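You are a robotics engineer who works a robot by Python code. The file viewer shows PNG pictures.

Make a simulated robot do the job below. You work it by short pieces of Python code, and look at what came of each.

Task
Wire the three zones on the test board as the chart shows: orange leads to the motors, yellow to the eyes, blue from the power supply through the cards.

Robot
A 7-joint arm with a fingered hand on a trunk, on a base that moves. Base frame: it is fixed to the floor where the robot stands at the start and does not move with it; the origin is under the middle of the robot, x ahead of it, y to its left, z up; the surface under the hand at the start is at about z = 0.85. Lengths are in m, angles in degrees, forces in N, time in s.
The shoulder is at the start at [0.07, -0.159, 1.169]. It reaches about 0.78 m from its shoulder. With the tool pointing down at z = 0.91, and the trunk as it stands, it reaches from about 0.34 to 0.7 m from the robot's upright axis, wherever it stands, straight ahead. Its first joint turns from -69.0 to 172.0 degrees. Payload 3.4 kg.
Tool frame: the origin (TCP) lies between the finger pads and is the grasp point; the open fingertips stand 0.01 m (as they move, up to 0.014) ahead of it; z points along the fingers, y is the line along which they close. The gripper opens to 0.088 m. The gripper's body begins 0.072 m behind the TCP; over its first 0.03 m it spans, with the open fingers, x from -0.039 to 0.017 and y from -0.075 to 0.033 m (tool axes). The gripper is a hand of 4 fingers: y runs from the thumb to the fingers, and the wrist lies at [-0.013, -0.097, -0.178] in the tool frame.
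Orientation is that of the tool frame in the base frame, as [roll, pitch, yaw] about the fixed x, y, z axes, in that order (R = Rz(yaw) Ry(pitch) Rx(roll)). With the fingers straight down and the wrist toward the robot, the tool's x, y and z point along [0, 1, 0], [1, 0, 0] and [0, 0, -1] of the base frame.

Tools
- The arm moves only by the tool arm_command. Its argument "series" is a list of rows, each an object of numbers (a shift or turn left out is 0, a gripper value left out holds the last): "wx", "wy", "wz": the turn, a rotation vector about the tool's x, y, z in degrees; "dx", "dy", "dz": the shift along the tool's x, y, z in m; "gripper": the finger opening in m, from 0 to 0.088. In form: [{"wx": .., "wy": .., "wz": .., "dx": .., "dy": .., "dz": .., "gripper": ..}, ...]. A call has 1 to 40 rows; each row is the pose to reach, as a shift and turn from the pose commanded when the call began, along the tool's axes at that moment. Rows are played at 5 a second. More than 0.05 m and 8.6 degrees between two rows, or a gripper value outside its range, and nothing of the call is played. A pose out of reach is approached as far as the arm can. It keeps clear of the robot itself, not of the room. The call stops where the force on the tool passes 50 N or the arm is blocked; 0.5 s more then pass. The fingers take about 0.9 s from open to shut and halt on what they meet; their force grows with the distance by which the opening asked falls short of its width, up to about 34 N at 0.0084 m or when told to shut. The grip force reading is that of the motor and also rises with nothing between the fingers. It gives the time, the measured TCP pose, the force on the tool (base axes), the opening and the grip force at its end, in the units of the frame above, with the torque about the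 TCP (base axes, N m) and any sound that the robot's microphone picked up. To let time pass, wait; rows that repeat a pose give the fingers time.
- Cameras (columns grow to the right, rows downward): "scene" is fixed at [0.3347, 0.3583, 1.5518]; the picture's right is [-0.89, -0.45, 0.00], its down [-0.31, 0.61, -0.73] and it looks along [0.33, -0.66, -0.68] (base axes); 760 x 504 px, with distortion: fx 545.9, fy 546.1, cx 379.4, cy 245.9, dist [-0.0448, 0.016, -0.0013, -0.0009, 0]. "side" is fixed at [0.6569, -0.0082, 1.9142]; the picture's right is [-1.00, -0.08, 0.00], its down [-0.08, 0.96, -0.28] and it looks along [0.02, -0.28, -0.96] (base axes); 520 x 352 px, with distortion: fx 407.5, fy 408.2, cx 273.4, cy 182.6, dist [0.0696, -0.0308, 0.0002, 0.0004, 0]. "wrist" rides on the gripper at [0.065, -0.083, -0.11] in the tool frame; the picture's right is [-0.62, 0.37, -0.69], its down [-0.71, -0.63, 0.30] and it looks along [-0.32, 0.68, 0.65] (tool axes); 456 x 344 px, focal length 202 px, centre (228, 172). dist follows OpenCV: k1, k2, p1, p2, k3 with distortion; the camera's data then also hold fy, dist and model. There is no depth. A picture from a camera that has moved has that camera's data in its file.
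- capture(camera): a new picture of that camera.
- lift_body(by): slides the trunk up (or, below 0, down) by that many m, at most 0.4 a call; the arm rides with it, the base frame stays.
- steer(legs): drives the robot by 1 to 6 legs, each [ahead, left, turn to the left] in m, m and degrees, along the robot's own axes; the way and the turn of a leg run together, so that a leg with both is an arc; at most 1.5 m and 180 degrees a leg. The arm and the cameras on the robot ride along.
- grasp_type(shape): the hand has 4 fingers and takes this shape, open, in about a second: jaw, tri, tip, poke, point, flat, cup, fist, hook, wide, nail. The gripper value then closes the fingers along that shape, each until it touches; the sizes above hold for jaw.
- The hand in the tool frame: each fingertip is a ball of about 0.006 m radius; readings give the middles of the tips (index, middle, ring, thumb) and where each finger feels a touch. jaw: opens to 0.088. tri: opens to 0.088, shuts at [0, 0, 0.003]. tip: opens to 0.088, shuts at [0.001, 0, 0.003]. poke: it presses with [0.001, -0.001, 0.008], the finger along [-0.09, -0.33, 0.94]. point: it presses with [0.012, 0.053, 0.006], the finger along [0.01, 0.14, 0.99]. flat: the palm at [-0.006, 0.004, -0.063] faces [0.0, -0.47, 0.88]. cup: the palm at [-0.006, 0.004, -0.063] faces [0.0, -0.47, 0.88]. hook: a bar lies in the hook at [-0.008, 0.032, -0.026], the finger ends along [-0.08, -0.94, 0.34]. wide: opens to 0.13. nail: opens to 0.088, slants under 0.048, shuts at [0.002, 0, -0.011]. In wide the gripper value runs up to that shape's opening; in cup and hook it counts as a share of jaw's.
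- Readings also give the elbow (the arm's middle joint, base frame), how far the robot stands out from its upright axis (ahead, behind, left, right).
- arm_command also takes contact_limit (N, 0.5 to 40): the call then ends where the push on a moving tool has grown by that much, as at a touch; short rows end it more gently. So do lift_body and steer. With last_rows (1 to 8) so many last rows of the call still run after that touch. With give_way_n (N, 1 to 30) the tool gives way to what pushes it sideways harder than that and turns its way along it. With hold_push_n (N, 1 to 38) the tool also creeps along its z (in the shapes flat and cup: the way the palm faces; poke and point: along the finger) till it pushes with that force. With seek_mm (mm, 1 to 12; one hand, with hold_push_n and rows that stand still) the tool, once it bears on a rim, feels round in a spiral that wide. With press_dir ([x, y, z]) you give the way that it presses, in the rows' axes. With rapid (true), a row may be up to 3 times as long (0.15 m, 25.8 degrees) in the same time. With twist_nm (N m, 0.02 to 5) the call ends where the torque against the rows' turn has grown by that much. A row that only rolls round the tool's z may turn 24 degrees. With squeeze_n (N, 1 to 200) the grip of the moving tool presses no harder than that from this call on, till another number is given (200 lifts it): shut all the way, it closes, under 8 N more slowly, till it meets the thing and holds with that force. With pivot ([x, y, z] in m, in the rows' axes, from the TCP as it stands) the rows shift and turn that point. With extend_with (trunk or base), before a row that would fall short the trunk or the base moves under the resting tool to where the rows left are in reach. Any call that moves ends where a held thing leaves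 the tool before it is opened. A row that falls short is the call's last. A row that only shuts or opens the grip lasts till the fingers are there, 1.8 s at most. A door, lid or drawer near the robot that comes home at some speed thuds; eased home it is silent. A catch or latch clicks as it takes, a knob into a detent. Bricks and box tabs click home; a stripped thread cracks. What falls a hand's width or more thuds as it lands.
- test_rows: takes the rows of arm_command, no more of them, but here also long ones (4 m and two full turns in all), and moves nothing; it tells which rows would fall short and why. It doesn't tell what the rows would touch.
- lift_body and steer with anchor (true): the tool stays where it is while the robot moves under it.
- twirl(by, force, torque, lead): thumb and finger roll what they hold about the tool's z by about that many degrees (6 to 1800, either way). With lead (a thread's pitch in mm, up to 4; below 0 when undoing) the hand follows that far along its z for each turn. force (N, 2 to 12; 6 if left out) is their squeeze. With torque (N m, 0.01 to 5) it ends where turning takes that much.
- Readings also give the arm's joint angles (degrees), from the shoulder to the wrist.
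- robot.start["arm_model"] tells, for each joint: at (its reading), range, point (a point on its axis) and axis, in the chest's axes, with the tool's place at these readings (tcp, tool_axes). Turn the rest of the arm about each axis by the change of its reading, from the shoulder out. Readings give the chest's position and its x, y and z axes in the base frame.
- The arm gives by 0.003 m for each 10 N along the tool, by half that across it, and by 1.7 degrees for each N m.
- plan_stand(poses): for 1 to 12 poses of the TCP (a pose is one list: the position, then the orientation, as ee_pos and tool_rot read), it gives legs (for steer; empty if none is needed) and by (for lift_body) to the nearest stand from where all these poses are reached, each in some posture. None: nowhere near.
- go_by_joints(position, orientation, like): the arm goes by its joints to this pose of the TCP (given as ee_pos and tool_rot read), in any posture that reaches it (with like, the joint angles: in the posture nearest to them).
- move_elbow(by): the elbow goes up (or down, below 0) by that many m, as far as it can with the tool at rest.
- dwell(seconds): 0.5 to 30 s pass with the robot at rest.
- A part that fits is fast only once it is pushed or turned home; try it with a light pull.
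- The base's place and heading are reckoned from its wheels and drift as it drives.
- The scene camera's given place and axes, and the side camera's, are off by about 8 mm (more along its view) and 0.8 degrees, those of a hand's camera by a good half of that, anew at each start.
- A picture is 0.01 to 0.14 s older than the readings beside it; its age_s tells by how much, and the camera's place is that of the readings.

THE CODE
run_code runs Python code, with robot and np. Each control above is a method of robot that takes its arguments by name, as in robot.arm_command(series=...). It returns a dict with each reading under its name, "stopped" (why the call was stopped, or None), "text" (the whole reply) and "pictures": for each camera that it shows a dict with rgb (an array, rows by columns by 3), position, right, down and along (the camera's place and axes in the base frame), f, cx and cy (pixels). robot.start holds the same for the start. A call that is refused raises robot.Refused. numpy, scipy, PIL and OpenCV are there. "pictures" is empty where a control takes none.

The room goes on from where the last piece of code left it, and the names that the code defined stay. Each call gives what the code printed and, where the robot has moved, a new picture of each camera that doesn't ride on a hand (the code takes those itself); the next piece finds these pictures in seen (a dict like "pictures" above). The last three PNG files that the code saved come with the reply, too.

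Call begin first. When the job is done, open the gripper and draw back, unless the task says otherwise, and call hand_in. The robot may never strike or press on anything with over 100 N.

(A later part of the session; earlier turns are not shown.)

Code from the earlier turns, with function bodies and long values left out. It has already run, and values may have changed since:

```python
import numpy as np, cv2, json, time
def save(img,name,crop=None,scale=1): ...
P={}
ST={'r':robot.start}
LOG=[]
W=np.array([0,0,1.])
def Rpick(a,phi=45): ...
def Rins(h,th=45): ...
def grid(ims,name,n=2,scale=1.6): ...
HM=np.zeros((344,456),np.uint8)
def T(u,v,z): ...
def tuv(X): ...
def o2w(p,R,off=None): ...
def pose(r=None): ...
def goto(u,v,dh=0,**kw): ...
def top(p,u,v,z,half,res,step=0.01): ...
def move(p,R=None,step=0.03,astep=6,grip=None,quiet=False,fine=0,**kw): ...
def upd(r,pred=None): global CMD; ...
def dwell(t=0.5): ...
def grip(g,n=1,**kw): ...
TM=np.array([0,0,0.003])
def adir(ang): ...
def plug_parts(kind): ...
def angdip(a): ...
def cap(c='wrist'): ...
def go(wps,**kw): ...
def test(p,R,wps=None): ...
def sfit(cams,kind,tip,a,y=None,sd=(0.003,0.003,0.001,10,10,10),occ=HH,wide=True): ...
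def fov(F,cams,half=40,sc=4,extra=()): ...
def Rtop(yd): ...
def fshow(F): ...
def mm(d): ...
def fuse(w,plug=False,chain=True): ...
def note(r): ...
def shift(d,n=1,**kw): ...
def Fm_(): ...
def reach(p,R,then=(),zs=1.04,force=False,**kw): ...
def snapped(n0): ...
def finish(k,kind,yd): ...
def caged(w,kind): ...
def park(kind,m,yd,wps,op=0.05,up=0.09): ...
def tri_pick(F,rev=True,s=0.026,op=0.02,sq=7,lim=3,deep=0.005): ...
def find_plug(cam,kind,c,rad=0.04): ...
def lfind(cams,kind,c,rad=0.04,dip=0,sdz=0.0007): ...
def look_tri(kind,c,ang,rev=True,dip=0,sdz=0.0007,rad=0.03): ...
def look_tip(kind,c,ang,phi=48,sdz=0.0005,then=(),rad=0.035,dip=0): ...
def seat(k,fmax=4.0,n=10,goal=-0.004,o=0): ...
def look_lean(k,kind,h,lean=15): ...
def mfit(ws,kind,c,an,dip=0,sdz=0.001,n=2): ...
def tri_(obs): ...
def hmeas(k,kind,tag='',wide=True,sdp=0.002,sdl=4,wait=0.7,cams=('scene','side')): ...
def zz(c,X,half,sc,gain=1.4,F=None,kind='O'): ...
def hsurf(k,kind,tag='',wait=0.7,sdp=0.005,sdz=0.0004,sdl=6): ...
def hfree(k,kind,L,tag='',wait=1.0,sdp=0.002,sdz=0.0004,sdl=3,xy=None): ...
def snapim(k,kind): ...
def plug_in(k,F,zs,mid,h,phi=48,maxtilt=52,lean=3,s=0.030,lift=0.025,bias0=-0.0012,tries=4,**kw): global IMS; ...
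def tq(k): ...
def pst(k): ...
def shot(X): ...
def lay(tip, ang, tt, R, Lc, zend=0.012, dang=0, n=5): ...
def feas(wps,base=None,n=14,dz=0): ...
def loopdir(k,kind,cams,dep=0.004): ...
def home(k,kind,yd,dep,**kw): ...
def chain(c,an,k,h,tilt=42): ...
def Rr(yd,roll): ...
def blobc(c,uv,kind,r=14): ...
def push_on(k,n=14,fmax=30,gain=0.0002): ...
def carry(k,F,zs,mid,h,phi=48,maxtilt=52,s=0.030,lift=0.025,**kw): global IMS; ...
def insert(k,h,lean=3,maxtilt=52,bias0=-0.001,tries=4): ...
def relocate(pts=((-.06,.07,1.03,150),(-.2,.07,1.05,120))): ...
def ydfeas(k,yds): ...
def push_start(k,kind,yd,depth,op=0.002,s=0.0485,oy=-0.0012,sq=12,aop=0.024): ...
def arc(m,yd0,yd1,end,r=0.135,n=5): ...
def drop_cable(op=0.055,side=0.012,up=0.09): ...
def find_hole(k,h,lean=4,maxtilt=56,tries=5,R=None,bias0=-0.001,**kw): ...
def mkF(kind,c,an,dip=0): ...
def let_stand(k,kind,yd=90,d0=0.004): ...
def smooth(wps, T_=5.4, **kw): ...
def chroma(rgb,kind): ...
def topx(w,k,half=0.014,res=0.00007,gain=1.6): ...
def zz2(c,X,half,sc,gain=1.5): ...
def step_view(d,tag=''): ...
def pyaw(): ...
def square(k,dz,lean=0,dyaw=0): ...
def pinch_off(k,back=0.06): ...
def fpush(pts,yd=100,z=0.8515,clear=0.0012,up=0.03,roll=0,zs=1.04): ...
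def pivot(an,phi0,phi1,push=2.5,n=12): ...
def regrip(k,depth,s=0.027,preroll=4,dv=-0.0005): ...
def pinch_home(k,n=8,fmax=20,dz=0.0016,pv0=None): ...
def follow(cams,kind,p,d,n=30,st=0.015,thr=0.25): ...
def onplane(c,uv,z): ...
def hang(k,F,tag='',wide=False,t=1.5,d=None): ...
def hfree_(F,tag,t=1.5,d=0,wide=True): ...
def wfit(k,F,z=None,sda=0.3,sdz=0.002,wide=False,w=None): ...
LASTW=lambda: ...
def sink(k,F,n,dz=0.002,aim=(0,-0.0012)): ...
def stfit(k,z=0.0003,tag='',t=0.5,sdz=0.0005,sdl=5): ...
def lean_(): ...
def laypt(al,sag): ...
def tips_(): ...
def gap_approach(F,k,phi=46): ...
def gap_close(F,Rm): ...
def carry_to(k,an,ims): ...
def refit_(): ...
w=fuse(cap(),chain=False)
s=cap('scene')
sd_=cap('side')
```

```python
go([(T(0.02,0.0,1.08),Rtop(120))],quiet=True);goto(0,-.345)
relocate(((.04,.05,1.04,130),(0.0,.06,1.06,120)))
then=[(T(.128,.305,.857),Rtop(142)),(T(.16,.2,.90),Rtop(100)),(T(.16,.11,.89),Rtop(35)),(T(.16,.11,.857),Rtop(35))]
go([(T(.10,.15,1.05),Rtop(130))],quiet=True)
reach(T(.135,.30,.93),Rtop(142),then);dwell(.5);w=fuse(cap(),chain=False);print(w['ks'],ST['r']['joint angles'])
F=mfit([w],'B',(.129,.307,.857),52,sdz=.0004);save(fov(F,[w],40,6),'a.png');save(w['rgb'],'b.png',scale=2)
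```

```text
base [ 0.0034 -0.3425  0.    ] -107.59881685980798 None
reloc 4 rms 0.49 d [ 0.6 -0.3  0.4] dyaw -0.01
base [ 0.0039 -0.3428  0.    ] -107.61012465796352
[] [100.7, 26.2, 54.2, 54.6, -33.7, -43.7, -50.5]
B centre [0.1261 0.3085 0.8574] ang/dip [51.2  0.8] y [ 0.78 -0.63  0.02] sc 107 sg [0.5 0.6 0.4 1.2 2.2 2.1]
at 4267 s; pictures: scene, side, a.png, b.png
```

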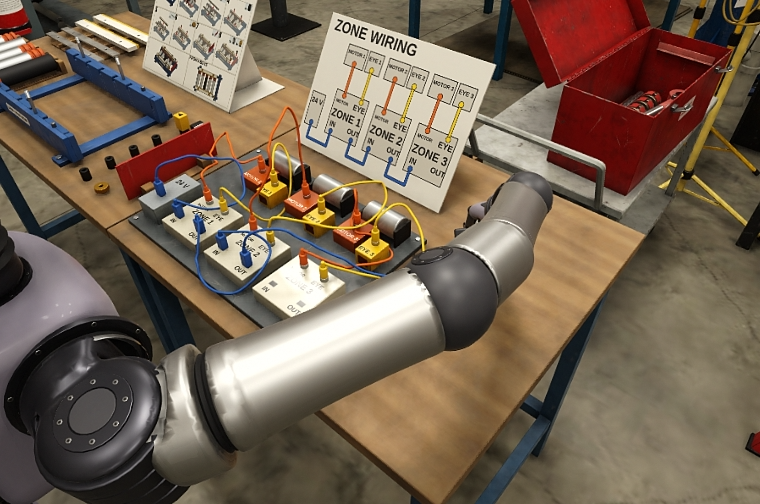

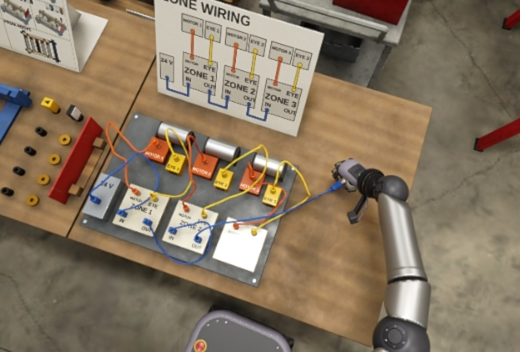

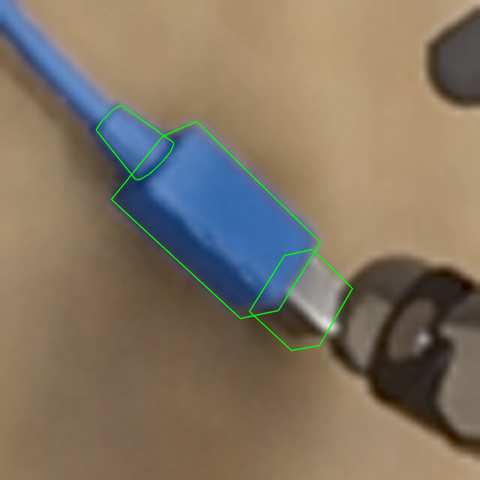

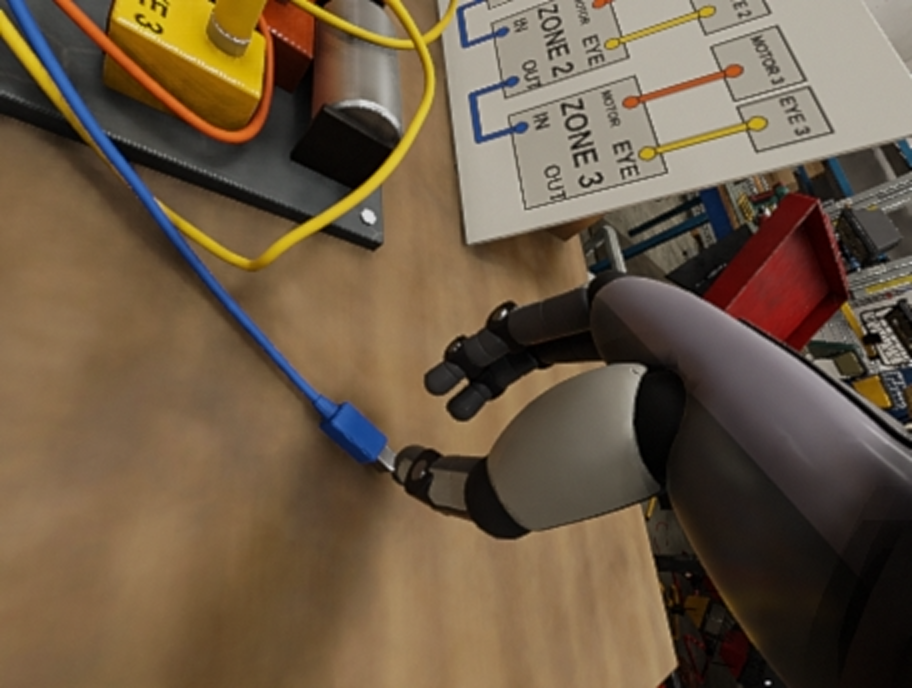

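```python
go([(F['c']+0.035*W,Rtop(141))],quiet=True);dwell(.5);w=fuse(cap(),chain=False);F=mfit([w],'B',tuv(F['c']),51.2,sdz=.0003);F=mkF('B',(*tuv(F['c'])[:2],.857),angdip(F['a'])[0])
R=tri_pick(F,rev=True,s=.026,op=.02,sq=10);a=cap();shift(0.02*W-0.004*F['a'],4);note(dwell(.5));w=cap();print(ST['r'].get('touch'),np.round(np.array(ST['r']['fingertips'])*1e3,1).tolist())
grid([zz2(a,a['tool'][0],60,4),zz2(w,w['tool'][0],60,4)],'a.png',2,1)
```

```text
B centre [0.1273 0.308  0.8573] ang/dip [50.9 -0.2] y [ 0.78 -0.63  0.01] sc 79 sg [0.5 0.7 0.3 1.2 2.  2.4]
down 0.9 [None, None, None, [0.0028, -0.0184, 0.0101]] [-0.1, 1.1, 3.2]
 t 4274.1 uvz [0.128  0.3073 0.8613] Fuvw [ 0.6 -1.2  3.8] w 0.0096 gf 10.3 q [ 90  21  56  45 -31 -40 -56]   {'mean force': [-0.63, 1.32, 4.13], 'touch': [[0.0065, 0.006, 0.0032], [-0.0086, 0.0063, 0.0029], None, [0.0015, -0.01, 0.0049]]}
[[0.0069, 0.006, 0.0027], [-0.0073, 0.0058, 0.0028], None, [-0.0003, -0.0088, 0.0027]] [[7.2, 8.9, 3.3], [-8.1, 10.5, 2.6], [-20.9, -3.9, -54.0], [-0.8, -12.0, 1.3]]
at 4276 s; pictures: scene, side, a.png
```

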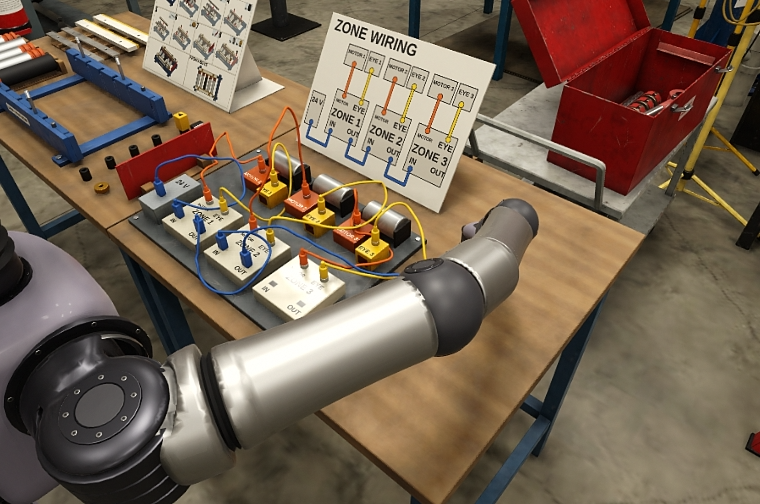

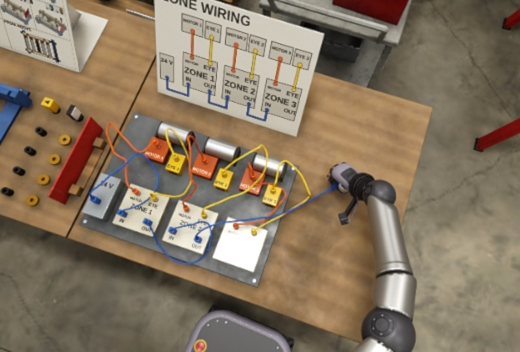

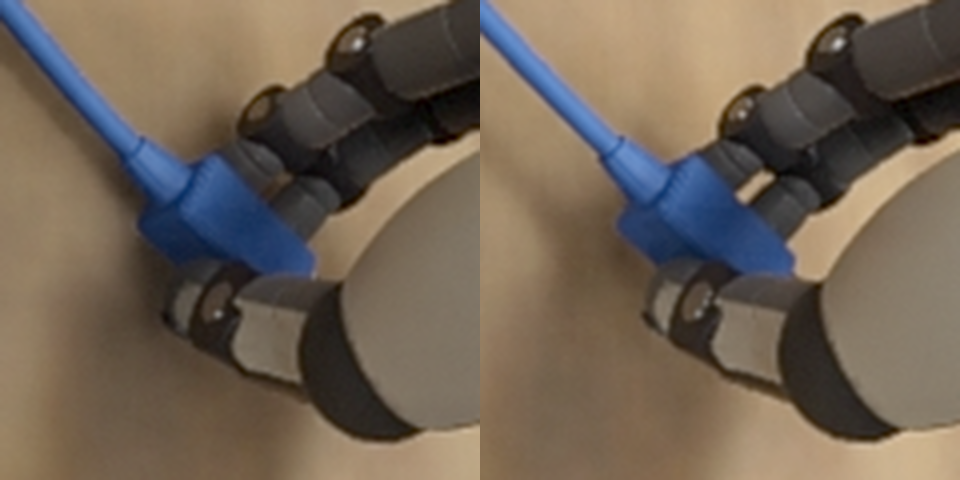

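```python
wps=[(T(.125,.27,.93),Rtop(130)),(T(.15,.18,.95),Rtop(90)),(T(.155,.10,.92),Rtop(45)),(T(.15,.075,.88),Rtop(32))]
print(test(None,None,wps+[(T(.15,.075,.858),Rtop(32))]))
r=smooth(wps,7.4);note(dwell(.5));w=fuse(cap(),chain=False);print(ST['r'].get('touch'),np.round(Fm_(),1),w['ks'])
save(w['rgb'],'a.png',scale=2)
```

```text
every row is in reach
[[0.0071, 0.0063, 0.0031], [-0.0078, 0.0054, 0.003], None, [0.0003, -0.0078, 0.0036]] [-0.1 -0.1  0.2] []
at 4285 s; pictures: scene, side, a.png
```

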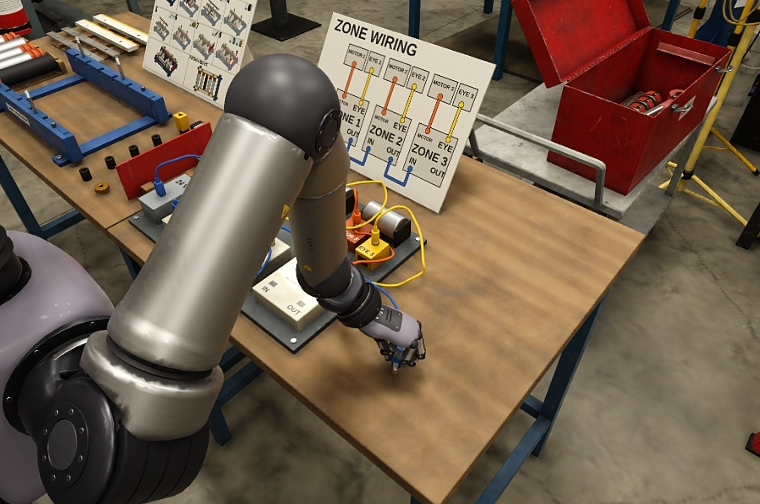

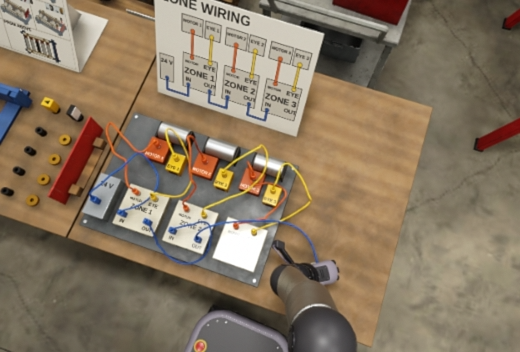

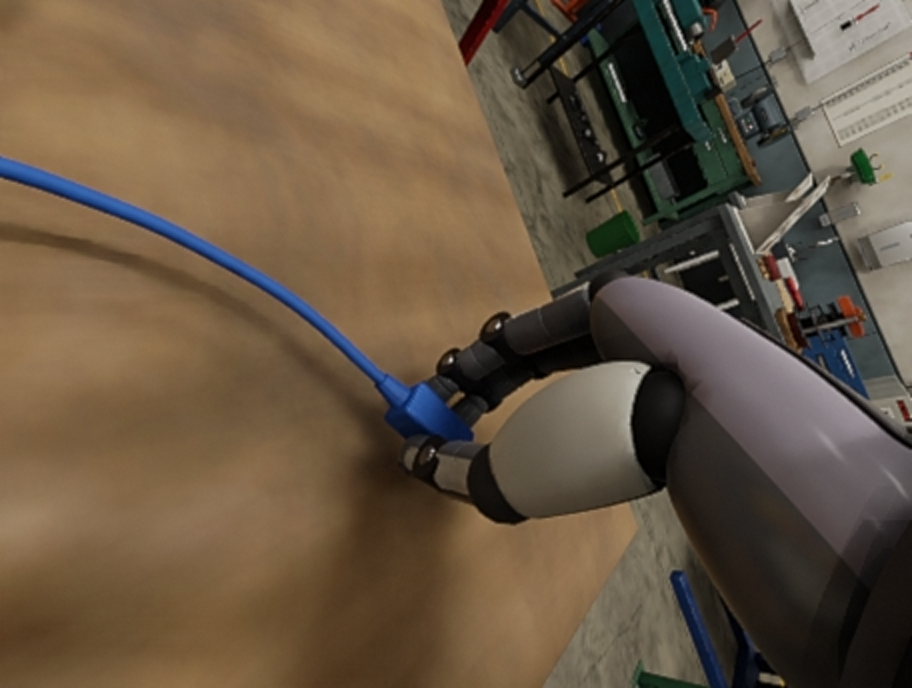

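```python
r=move(T(.15,.075,.8585),Rtop(32),step=0.004,contact_limit=2,quiet=True);print(tuv(pose()[0]),r['contact_force'])
for g in(0.016,0.022): note(grip(g,2))
shift(0.045*W,6);note(dwell(.5));w=fuse(cap(),chain=False);F=mfit([w],'B',(.15,.075,.857),-58,sdz=.0004);save(fov(F,[w],45,6),'a.png');save(w['rgb'],'b.png',scale=2)
an=angdip(F['a'])[0];c=tuv(F['c'])
for B in(None,(-.05,-.42),(0,-.45),(0.05,-.42)):
    print(B,round(feas([(T(c[0],c[1],.89),Rtop(an+270)),(T(c[0],c[1],.857),Rtop(an+270)),(T(.12,.04,.89),Rtop(170)),(T(.07,.02,.857),Rtop(110))],B)[0]),[round(feas(chain((.07,.02,.857),a_,'Z3I',90),B)[0]) for a_ in(-175,-160,-145)])
```

```text
[0.1497 0.0747 0.8604] [-1.0, -0.3, 0.4]
B centre [0.1493 0.0753 0.858 ] ang/dip [-54.   2.] y [-0.81 -0.59  0.05] sc 87 sg [0.7 0.7 0.4 1.3 2.1 2.1]
None 4 [9, 11, 11]
(-0.05, -0.42) 19 [21, 21, 21]
(0, -0.45) 27 [30, 28, 10]
(0.05, -0.42) 23 [18, 22, 4]
at 4292 s; pictures: scene, side, a.png, b.png
```

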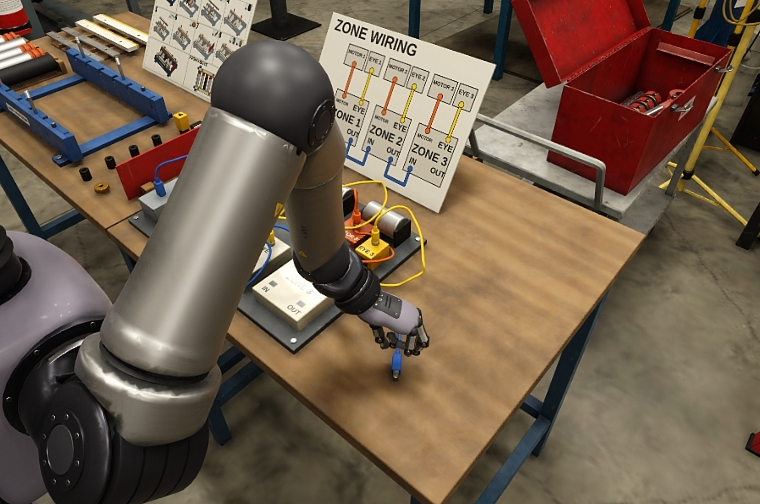

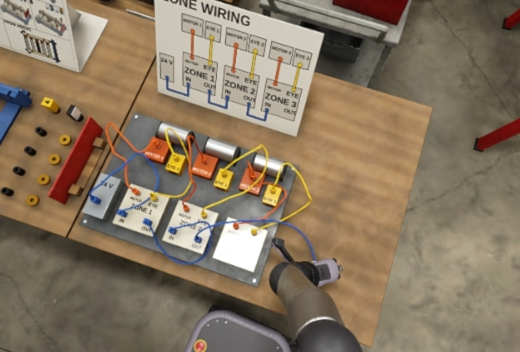

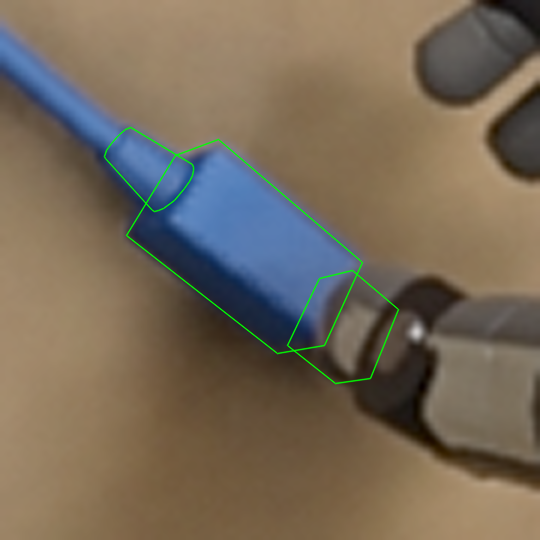

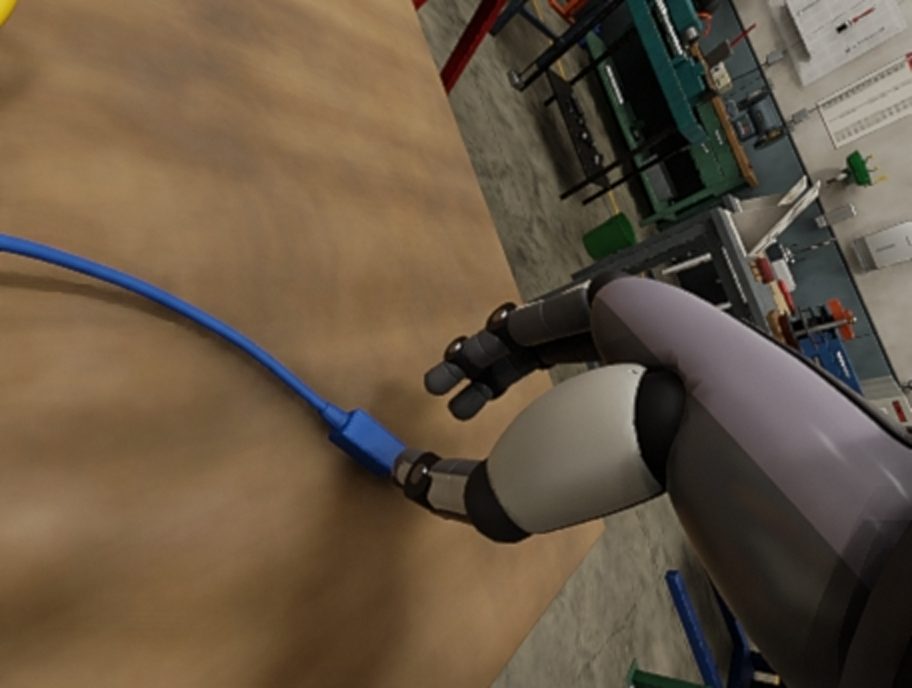

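```python
go([(T(.15,.075,1.0),Rtop(40)),(T(.10,.10,1.06),Rtop(100))],quiet=True);goto(-.015,-.45)
relocate(((.03,.04,1.04,125),(-.02,.05,1.06,120)))
then=[(T(c[0],c[1],.857),Rtop(216)),(T(.12,.04,.89),Rtop(170)),(T(.07,.02,.857),Rtop(105))]
go([(T(.10,.05,1.05),Rtop(150))],quiet=True)
reach(T(c[0],c[1],.893),Rtop(216),then);dwell(.5);w=fuse(cap(),chain=False);print(w['ks'],ST['r']['joint angles'])
F=mfit([w],'B',(c[0],c[1],.857),-54,sdz=.0003);save(fov(F,[w],40,6),'a.png');print(test(None,None,then))
```

```text
base [-0.0217 -0.4474  0.    ] -107.41012465796352 None
reloc 4 rms 0.38 d [-0.8 -1.1 -0.8] dyaw -0.04
base [-0.0229 -0.4487  0.    ] -107.44685586851571
Traceback (most recent call last):
  File "code498", line 4, in <module>
    go([(T(.10,.05,1.05),Rtop(150))],quiet=True)
    ~~^^^^^^^^^^^^^^^^^^^^^^^^^^^^^^^^^^^^^^^^^^
  File "code52", line 18, in go
    if not t.startswith('every'): raise Short(t)
                                  ^^^^^^^^^^^^^^
Short: would fall short: row 3, 4 (row 3: joint 7 at its end (1 is at the shoulder); short by 0.02 m and 5.0 degrees; another posture of the arm reaches the last pose; with extend_with the robot looks for a place from which the rows are in reach)
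at 4301 s; pictures: scene, side
```

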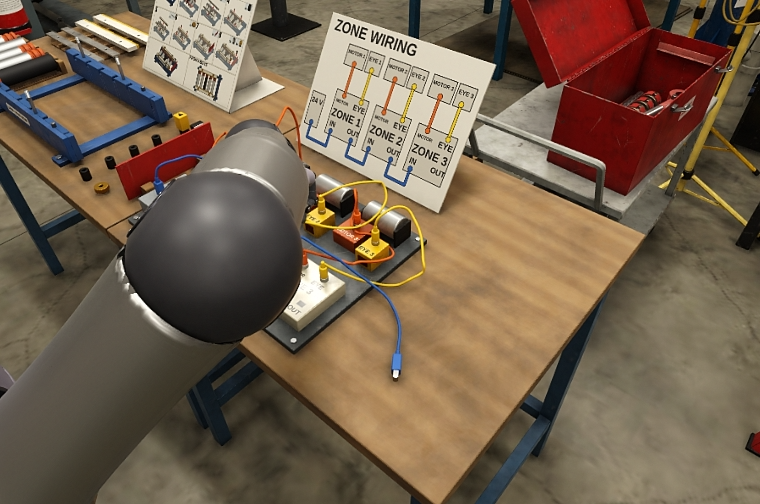

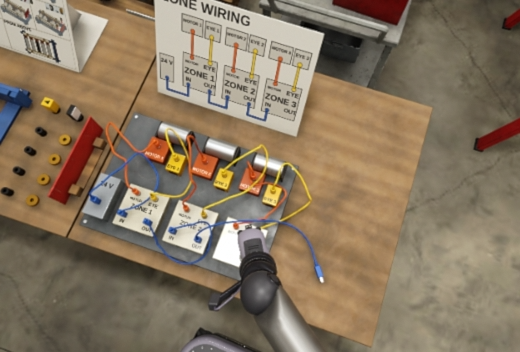

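```python
print(ST['r']['joint angles'])
then=[(T(c[0],c[1],.857),Rtop(216)),(T(.12,.04,.89),Rtop(170)),(T(.07,.02,.857),Rtop(105))]
reach(T(c[0],c[1],.893),Rtop(216),then,zs=1.14,force=True);dwell(.5);w=fuse(cap(),chain=False);print(w['ks'],ST['r']['joint angles'])
F=mfit([w],'B',(c[0],c[1],.857),-54,sdz=.0003);save(fov(F,[w],40,6),'a.png');print(test(None,None,then))
```

```text
[139.8, 23.0, 46.8, 108.2, 104.6, 32.9, -137.4]
posture [ 122.   19.   42.   39.  -10. -110. -113.] margin 15
[] [101.1, 21.0, 36.6, 49.4, -13.3, -83.1, -126.8]
B centre [0.1463 0.074  0.8571] ang/dip [-54.8   0.2] y [-0.82 -0.58 -0.03] sc 107 sg [0.4 0.3 0.3 1.1 1.4 2. ]
every row is in reach
at 4309 s; pictures: scene, side, a.png
```

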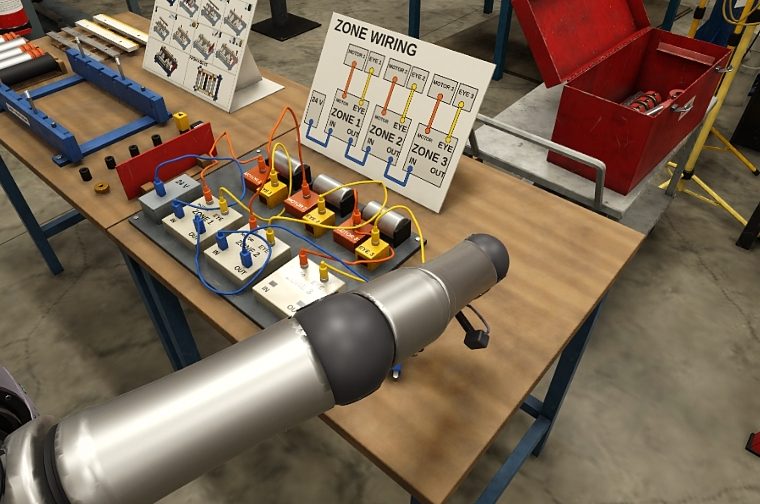

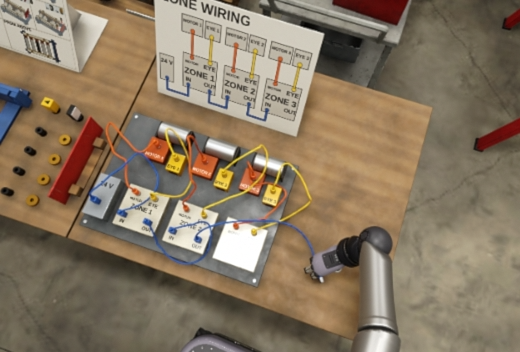

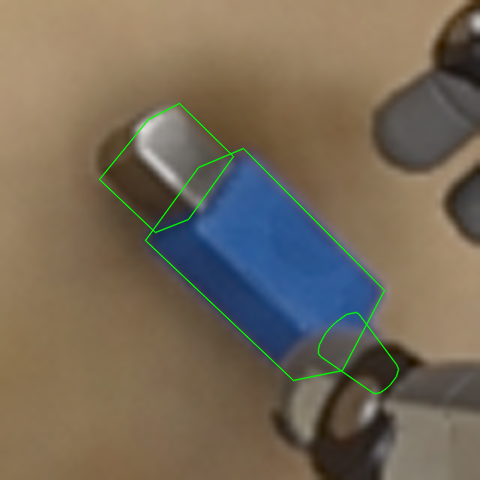

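```python
a=zz2(w,F['tip']-F['a']*0.012,26,14,1.6);s=cap('scene');b=zz2(s,F['tip']-F['a']*0.012,13,28,1.3);grid([a,b],'a.png',2,1)
```

```text
at 4309 s; pictures: a.png
```

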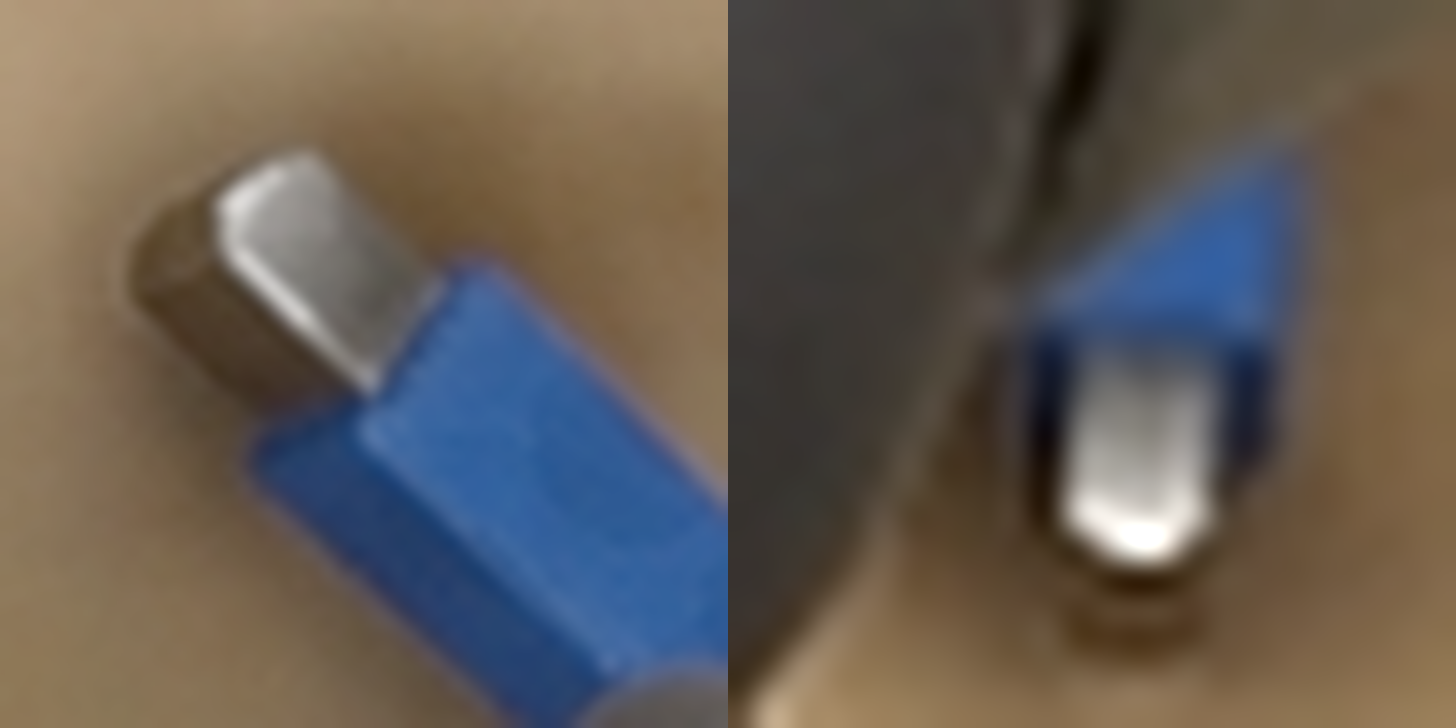

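```python
ims=[]
for nm,y,z in(('wide up',np.cross(adir(-54.8),W),.857),('narrow up',W,.8585)):
    best=None
    for dz in(0,.001):
        G=sfit([w],'B',F['tip']*[1,1,0]+(z+dz)*W,adir(-54.8),y,sd=(.0025,.0025,.0005,4,2,4),occ=HM,wide=True)
        if best is None or G['sc']>best['sc']: best=G
    print(nm);fshow(best);ims.append(fov(best,[w],40,8))
grid(ims,'a.png',2,1)
old=[c_ for c_ in LOG if c_['cam']=='wrist'];
save(np.hstack([top(w,tuv(F['c'])[0],tuv(F['c'])[1],z,0.03,0.0001,0.005) for z in(.8625,.8655)]),'b.png')
```

```text
wide up
B centre [0.1463 0.074  0.8572] ang/dip [-55.8   0.3] y [-0.83 -0.56 -0.02] sc 107 sg [0.4 0.2 0.5 1.  1.2 2.1]
narrow up
B centre [0.1479 0.074  0.8592] ang/dip [-55.    1.3] y [-0.05 -0.06  1.  ] sc 108 sg [0.4 0.2 0.5 1.6 1.1 2.3]
at 4309 s; pictures: a.png, b.png
```

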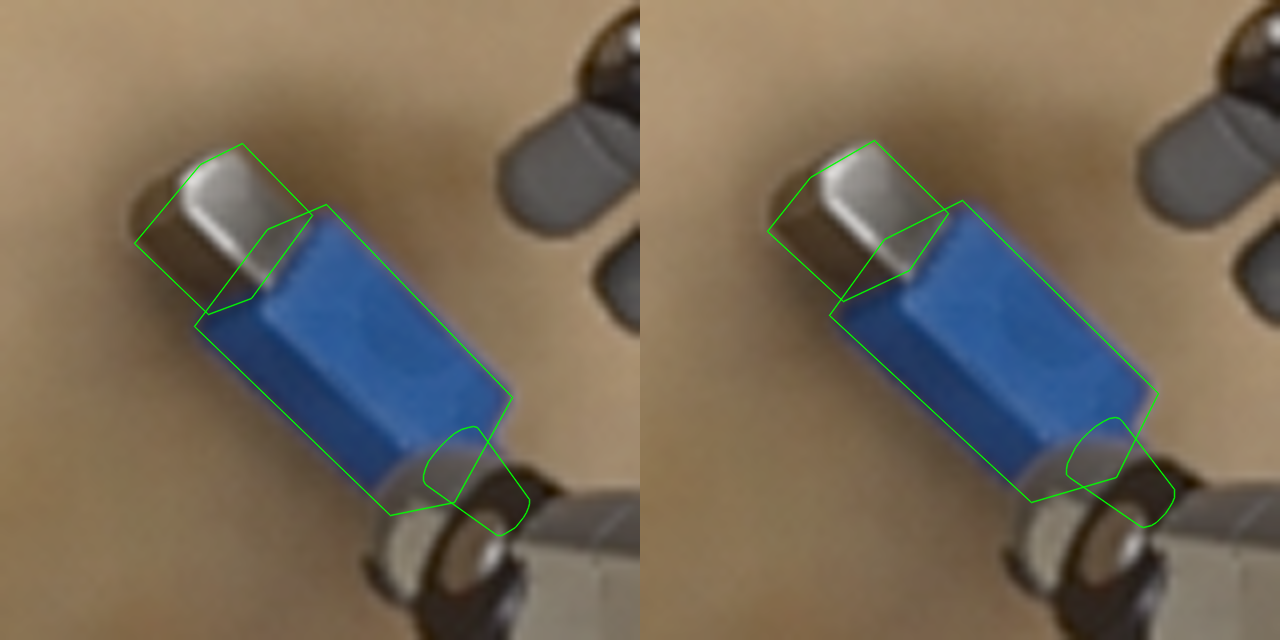

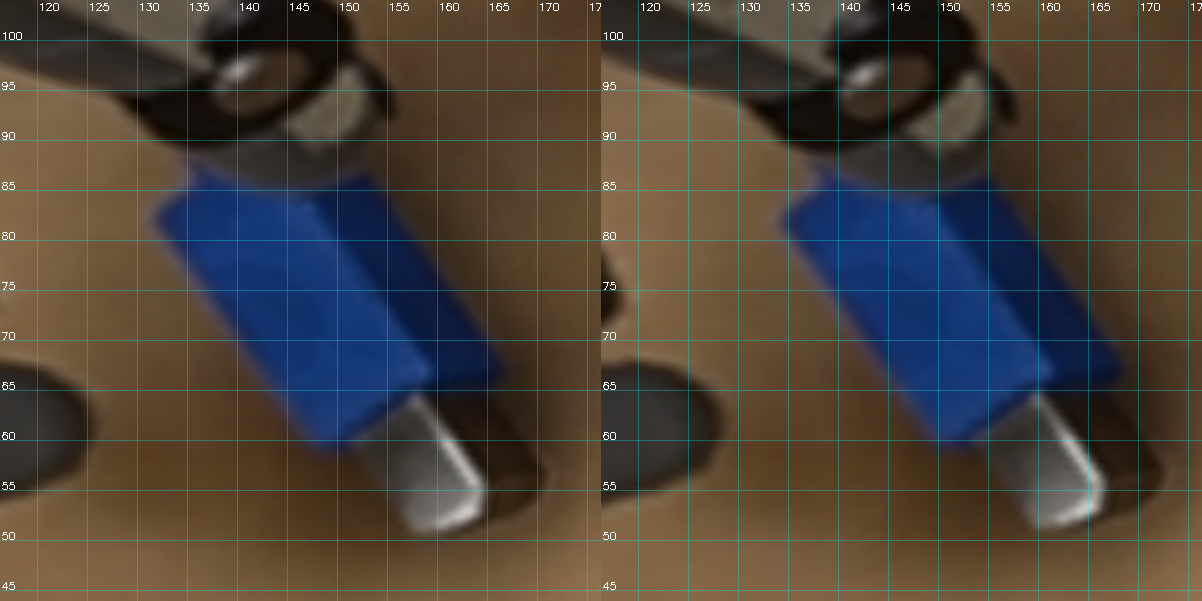

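```python
for B in(None,(-.135,-.45),(-.2,-.42),(-.25,-.40),(-.25,-.45),(-.32,-.42),(-.15,-.38),(-.08,-.40)):
    print(B,[round(feas(chain((.07,.02,.858),a_,'Z3I',0),B)[0]) for a_ in(-175,-160,-145)],round(feas([(P['Z3I']+0.06*W,Rins(adir(0),40)),(P['Z3I']+0.015*W,Rins(adir(0),45))],B)[0]))
```

```text
None [10, 2, 1] -9
(-0.135, -0.45) [0, -1, 0] 19
(-0.2, -0.42) [15, 16, 17] 27
(-0.25, -0.4) [12, 12, 11] 19
(-0.25, -0.45) [23, 24, 22] 30
(-0.32, -0.42) [17, 12, -1] 19
(-0.15, -0.38) [6, 8, 8] 13
(-0.08, -0.4) [2, 0, 14] -9
at 4309 s; pictures: none, as the robot has not moved
```

```python
F=mkF('B',(.1472,.074,.8585),-55)
R=tri_pick(F,rev=False,s=.026,op=.02,sq=10);shift(0.015*W,4);note(dwell(.5));print(ST['r'].get('touch'))
wps=[(T(.13,.04,.88),Rtop(175)),(T(.10,.02,.88),Rtop(130)),(T(.075,.015,.875),Rtop(95))]
r=smooth(wps,6);note(dwell(.5));w=fuse(cap(),chain=False);print(ST['r'].get('touch'),np.round(Fm_(),1),w['ks']);save(w['rgb'],'a.png',scale=2)
```

```text
down -2.0 [None, None, None, [0.003, -0.0189, 0.01]] [0.2, -0.7, 0.3]
 t 4314.5 uvz [0.1471 0.0714 0.8598] Fuvw [ 0.4 -0.   0.4] w 0.0109 gf 9.8 q [  98   21   36   51  -13  -79 -127]   {'mean force': [0.0, -0.05, 1.18], 'touch': [[0.0067, 0.0064, 0.0027], [-0.0072, 0.0073, 0.0036], None, [-0.0007, -0.0088, 0.0032]]}
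[[0.0073, 0.0068, 0.003], [-0.0078, 0.006, 0.0031], None, [-0.0008, -0.0075, 0.0019]]
[[0.0064, 0.0061, 0.0035], [-0.0072, 0.0064, 0.0035], None, [-0.0007, -0.0077, 0.0015]] [-0.2  0.  -0.2] ['Z3O']
at 4324 s; pictures: scene, side, a.png
```

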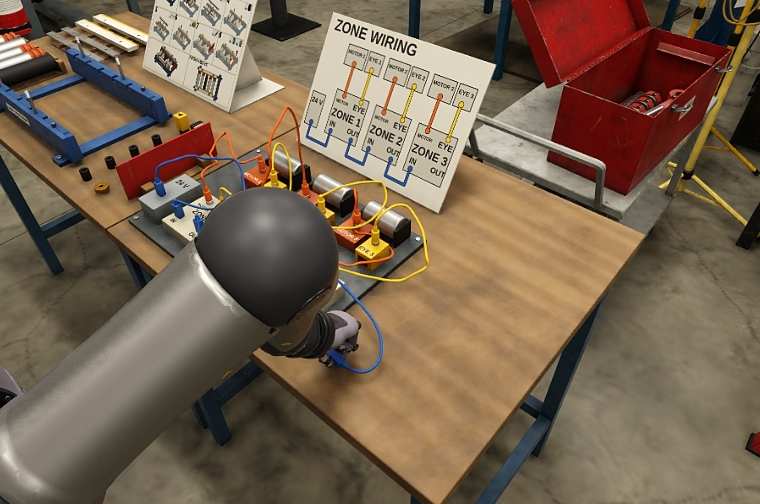

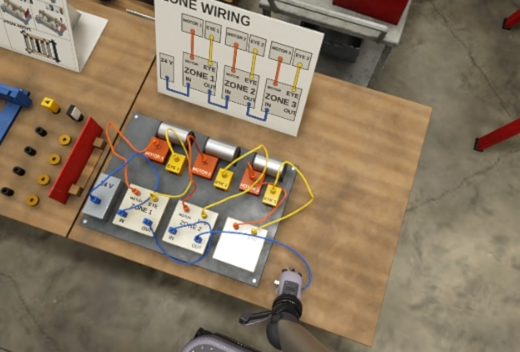

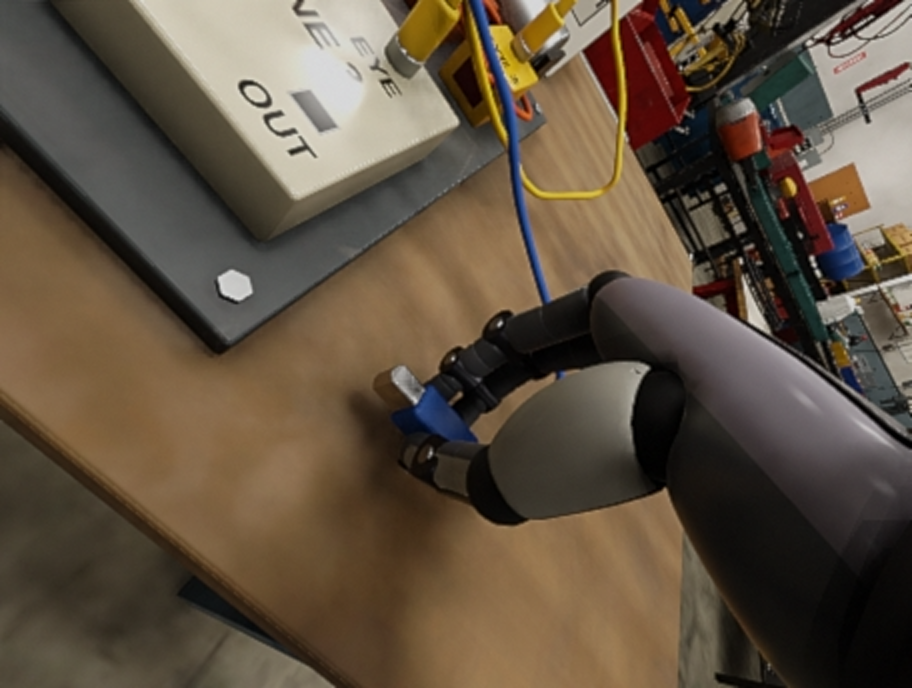

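```python
wps=[(T(.075,.03,.875),Rtop(65))];t=test(None,None,wps);print(t)
if t.startswith('every'): go(wps,quiet=True,astep=4);note(dwell(1))
go([(T(.075,.018,.87),Rtop(95))],quiet=True,astep=4)
r=move(T(.075,.018,.8585),Rtop(95),step=0.004,contact_limit=2,quiet=True);print(tuv(pose()[0]),r['contact_force'])
for g in(0.016,0.024,0.032): note(grip(g,2))
shift(0.045*W,6);note(dwell(.5));w=fuse(cap(),chain=False);save(w['rgb'],'b.png',scale=2);save(top(w,.075,.02,.8655,0.05,0.00015),'a.png')
```

```text
every row is in reach
[0.0772 0.0175 0.859 ] [0.9, -0.6, -0.2]
at 4336 s; pictures: scene, side, b.png, a.png
```

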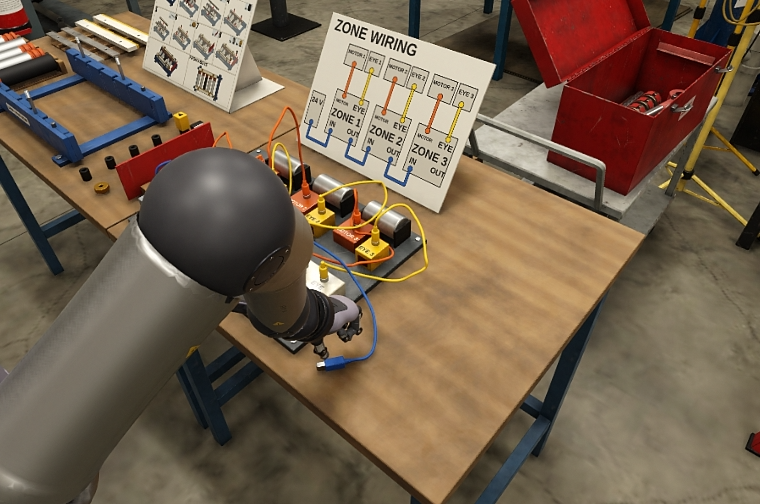

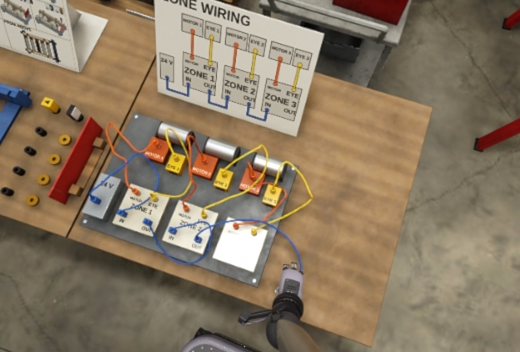

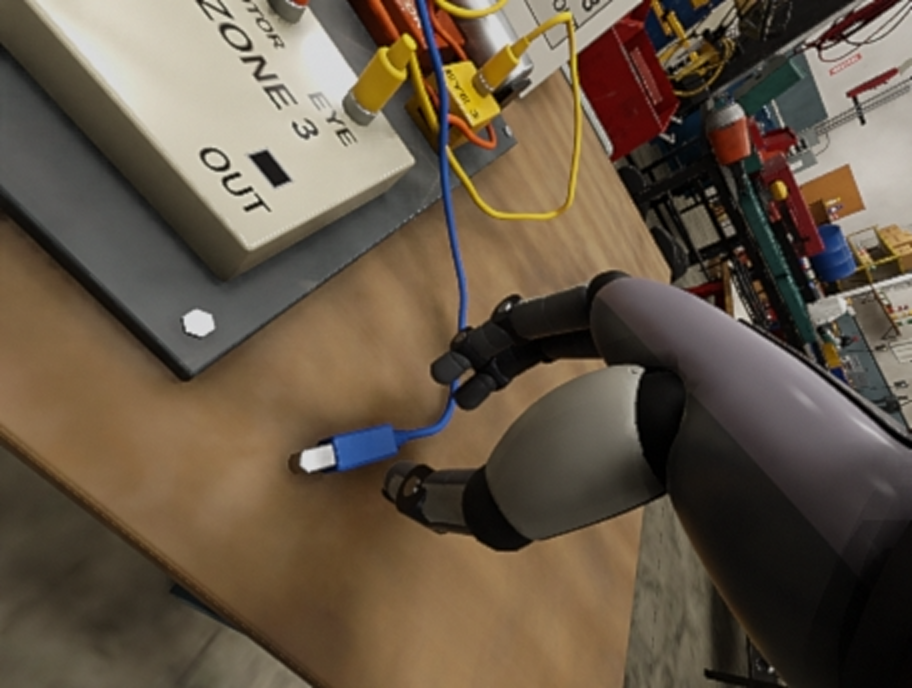

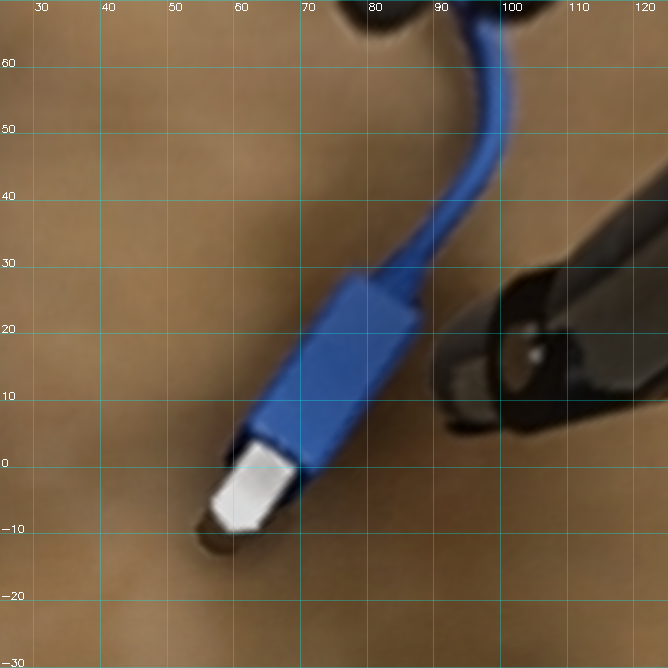

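```python
def nfit(w,c,an):
    best=None
    for du,dv in((0,0),(.002,0),(-.002,0),(0,.002),(0,-.002)):
        G=sfit([w],'B',T(c[0]+du,c[1]+dv,.8588)+adir(an)*0.025,adir(an),W,sd=(.0025,.0025,.0005,4,2,3),occ=HM,wide=False)
        if best is None or G['sc']>best['sc']: best=G
    fshow(best);return best
F=nfit(w,(.074,.013),-123);save(fov(F,[w],45,6),'a.png');c=tuv(F['c'])
def chain0(c,an,phi=45):
    g=T(*c);k='Z3I'
    return [(g+0.035*W,Rpick(adir(an),phi)),(g,Rpick(adir(an),phi)),(T(.05,.02,.94),Rpick(adir(an-15),phi-10)),(T(-.02,.02,.965),Rpick(adir(-165),5)),(P[k]+0.06*W,Rins(adir(0),40)),(P[k]+0.02*W,Rins(adir(0),45))]
for B in((-.2,-.42),(-.2,-.46),(-.25,-.40),(-.25,-.45),(-.25,-.49),(-.3,-.44),(-.15,-.48)):
    print(B,[round(feas(chain0(c,-123,ph),B)[0]) for ph in(45,38)])
```

```text
B centre [0.0739 0.0143 0.8591] ang/dip [-122.5    0.5] y [-0.   -0.01  1.  ] sc 178 sg [0.3 0.3 0.5 2.1 0.5 1.3]
(-0.2, -0.42) [14, 14]
(-0.2, -0.46) [14, 0]
(-0.25, -0.4) [10, 10]
(-0.25, -0.45) [-9, 20]
(-0.25, -0.49) [-9, -9]
(-0.3, -0.44) [-9, -9]
(-0.15, -0.48) [0, 7]
at 4336 s; pictures: a.png
```

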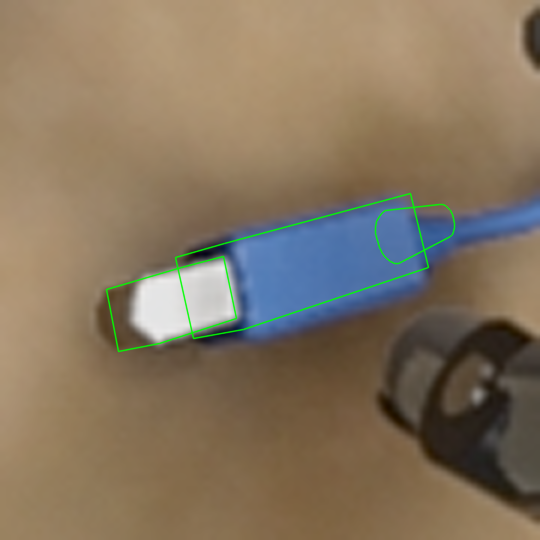

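```python
go([(T(.10,.0,1.0),Rtop(100)),(T(.14,.0,1.10),Rtop(120))],quiet=True);goto(-.2,-.43)
relocate(((-.05,.0,1.08,120),(.02,.03,1.06,135)))
if 'plug_parts0' not in globals(): plug_parts0=plug_parts
SW={'on':False}
def plug_parts(kind):
    if kind=='B' and SW['on']: return [('tip',0,0.0105,(0.0038,0.00585)),('body',0.0105,0.0400,(0.0062,0.0071)),('sr',0.040,0.0495,(0.004,0.0026))]
    return plug_parts0(kind)
ch=chain0(c,-122.5,45);print(test(None,None,[(T(.07,.02,1.0),Rpick(adir(-125),20))]+ch),ST['r']['joint angles'],feas(ch))
```

```text
base [-0.1915 -0.427   0.    ] -107.64685586851571 None
posture [124.  73.  66. 111. -70. -59. -13.] margin 33
reloc 4 rms 0.73 d [-1.3  1.1  0.3] dyaw -0.01
base [-0.1931 -0.4259  0.    ] -107.66068212723596
every row is in reach [128.2, 72.2, 61.4, 111.3, -68.6, -57.5, -13.7] (np.float64(15.594075000042977), array([ 81.6482,  53.7186,  72.1114,  55.7066, -26.254 , -87.2655, -57.3308]), array([ 104.4757,   13.6192,   54.3561,  108.8282, -125.6136,  -96.3294,   81.1538]))
at 4346 s; pictures: scene, side
```

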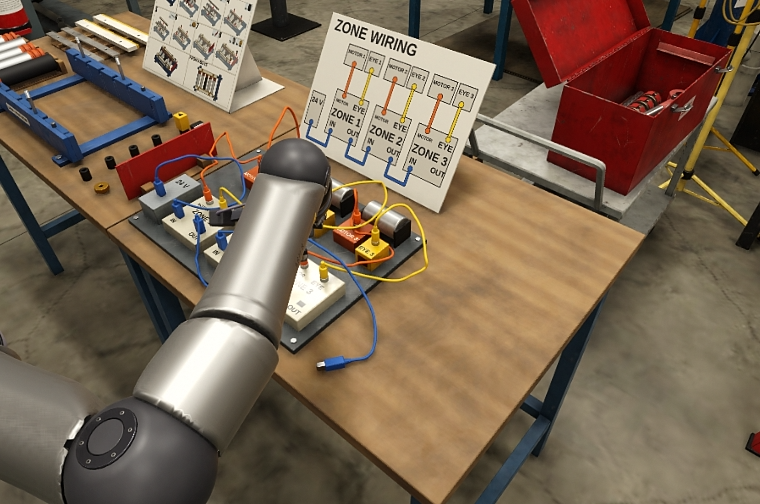

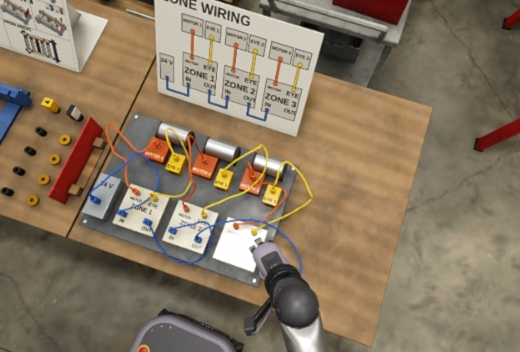

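```python
SW['on']=True;k='Z3I'
def elb(): return tuv(o2w(np.array(ST['r']['elbow']),np.eye(3))[0])
print(elb());upd(robot.grasp_type(shape='tip'));grip(0.021,2)
go([(T(.07,.02,1.0),Rpick(adir(-125),20))],quiet=True);print(elb(),ST['r']['joint angles'])
R=Rpick(adir(-122.5),45);g=T(c[0],c[1],.8588)-R@TM
go([(g+0.05*W,R)],quiet=True);print(elb(),ST['r']['joint angles']);r=move(g+0.013*W,R,step=0.005,contact_limit=2,quiet=True);print(elb(),r['stopped']);note(dwell(.5));w=fuse(cap(),chain=False);print(w['ks'],ST['r'].get('touch'))
F=mfit([w],'B',(c[0],c[1],.8588),-122.5,sdz=0.0005);save(fov(F,[w],45,6),'a.png');save(w['rgb'],'b.png',scale=2);p,Rm=w['tool'];print(mm(F['c']-(p+Rm@TM)))
```

```text
[ 0.2321 -0.2866  1.212 ]
[ 0.2274 -0.2683  1.1935] [114.4, 70.0, 59.9, 89.1, -41.2, -69.0, -45.3]
[ 0.1871 -0.1919  1.1433] [91.6, 53.1, 58.7, 58.0, -18.4, -86.6, -58.6]
[ 0.1769 -0.1801  1.122 ] None
['Z3I', 'Z3O'] None
B centre [0.0756 0.0147 0.8584] ang/dip [-122.4   -1.1] y [-0.84  0.54  0.02] sc 71 sg [0.5 0.4 0.5 1.7 2.4 2.1]
[  0.9   0.9 -13.2]
at 4355 s; pictures: scene, side, a.png, b.png
```

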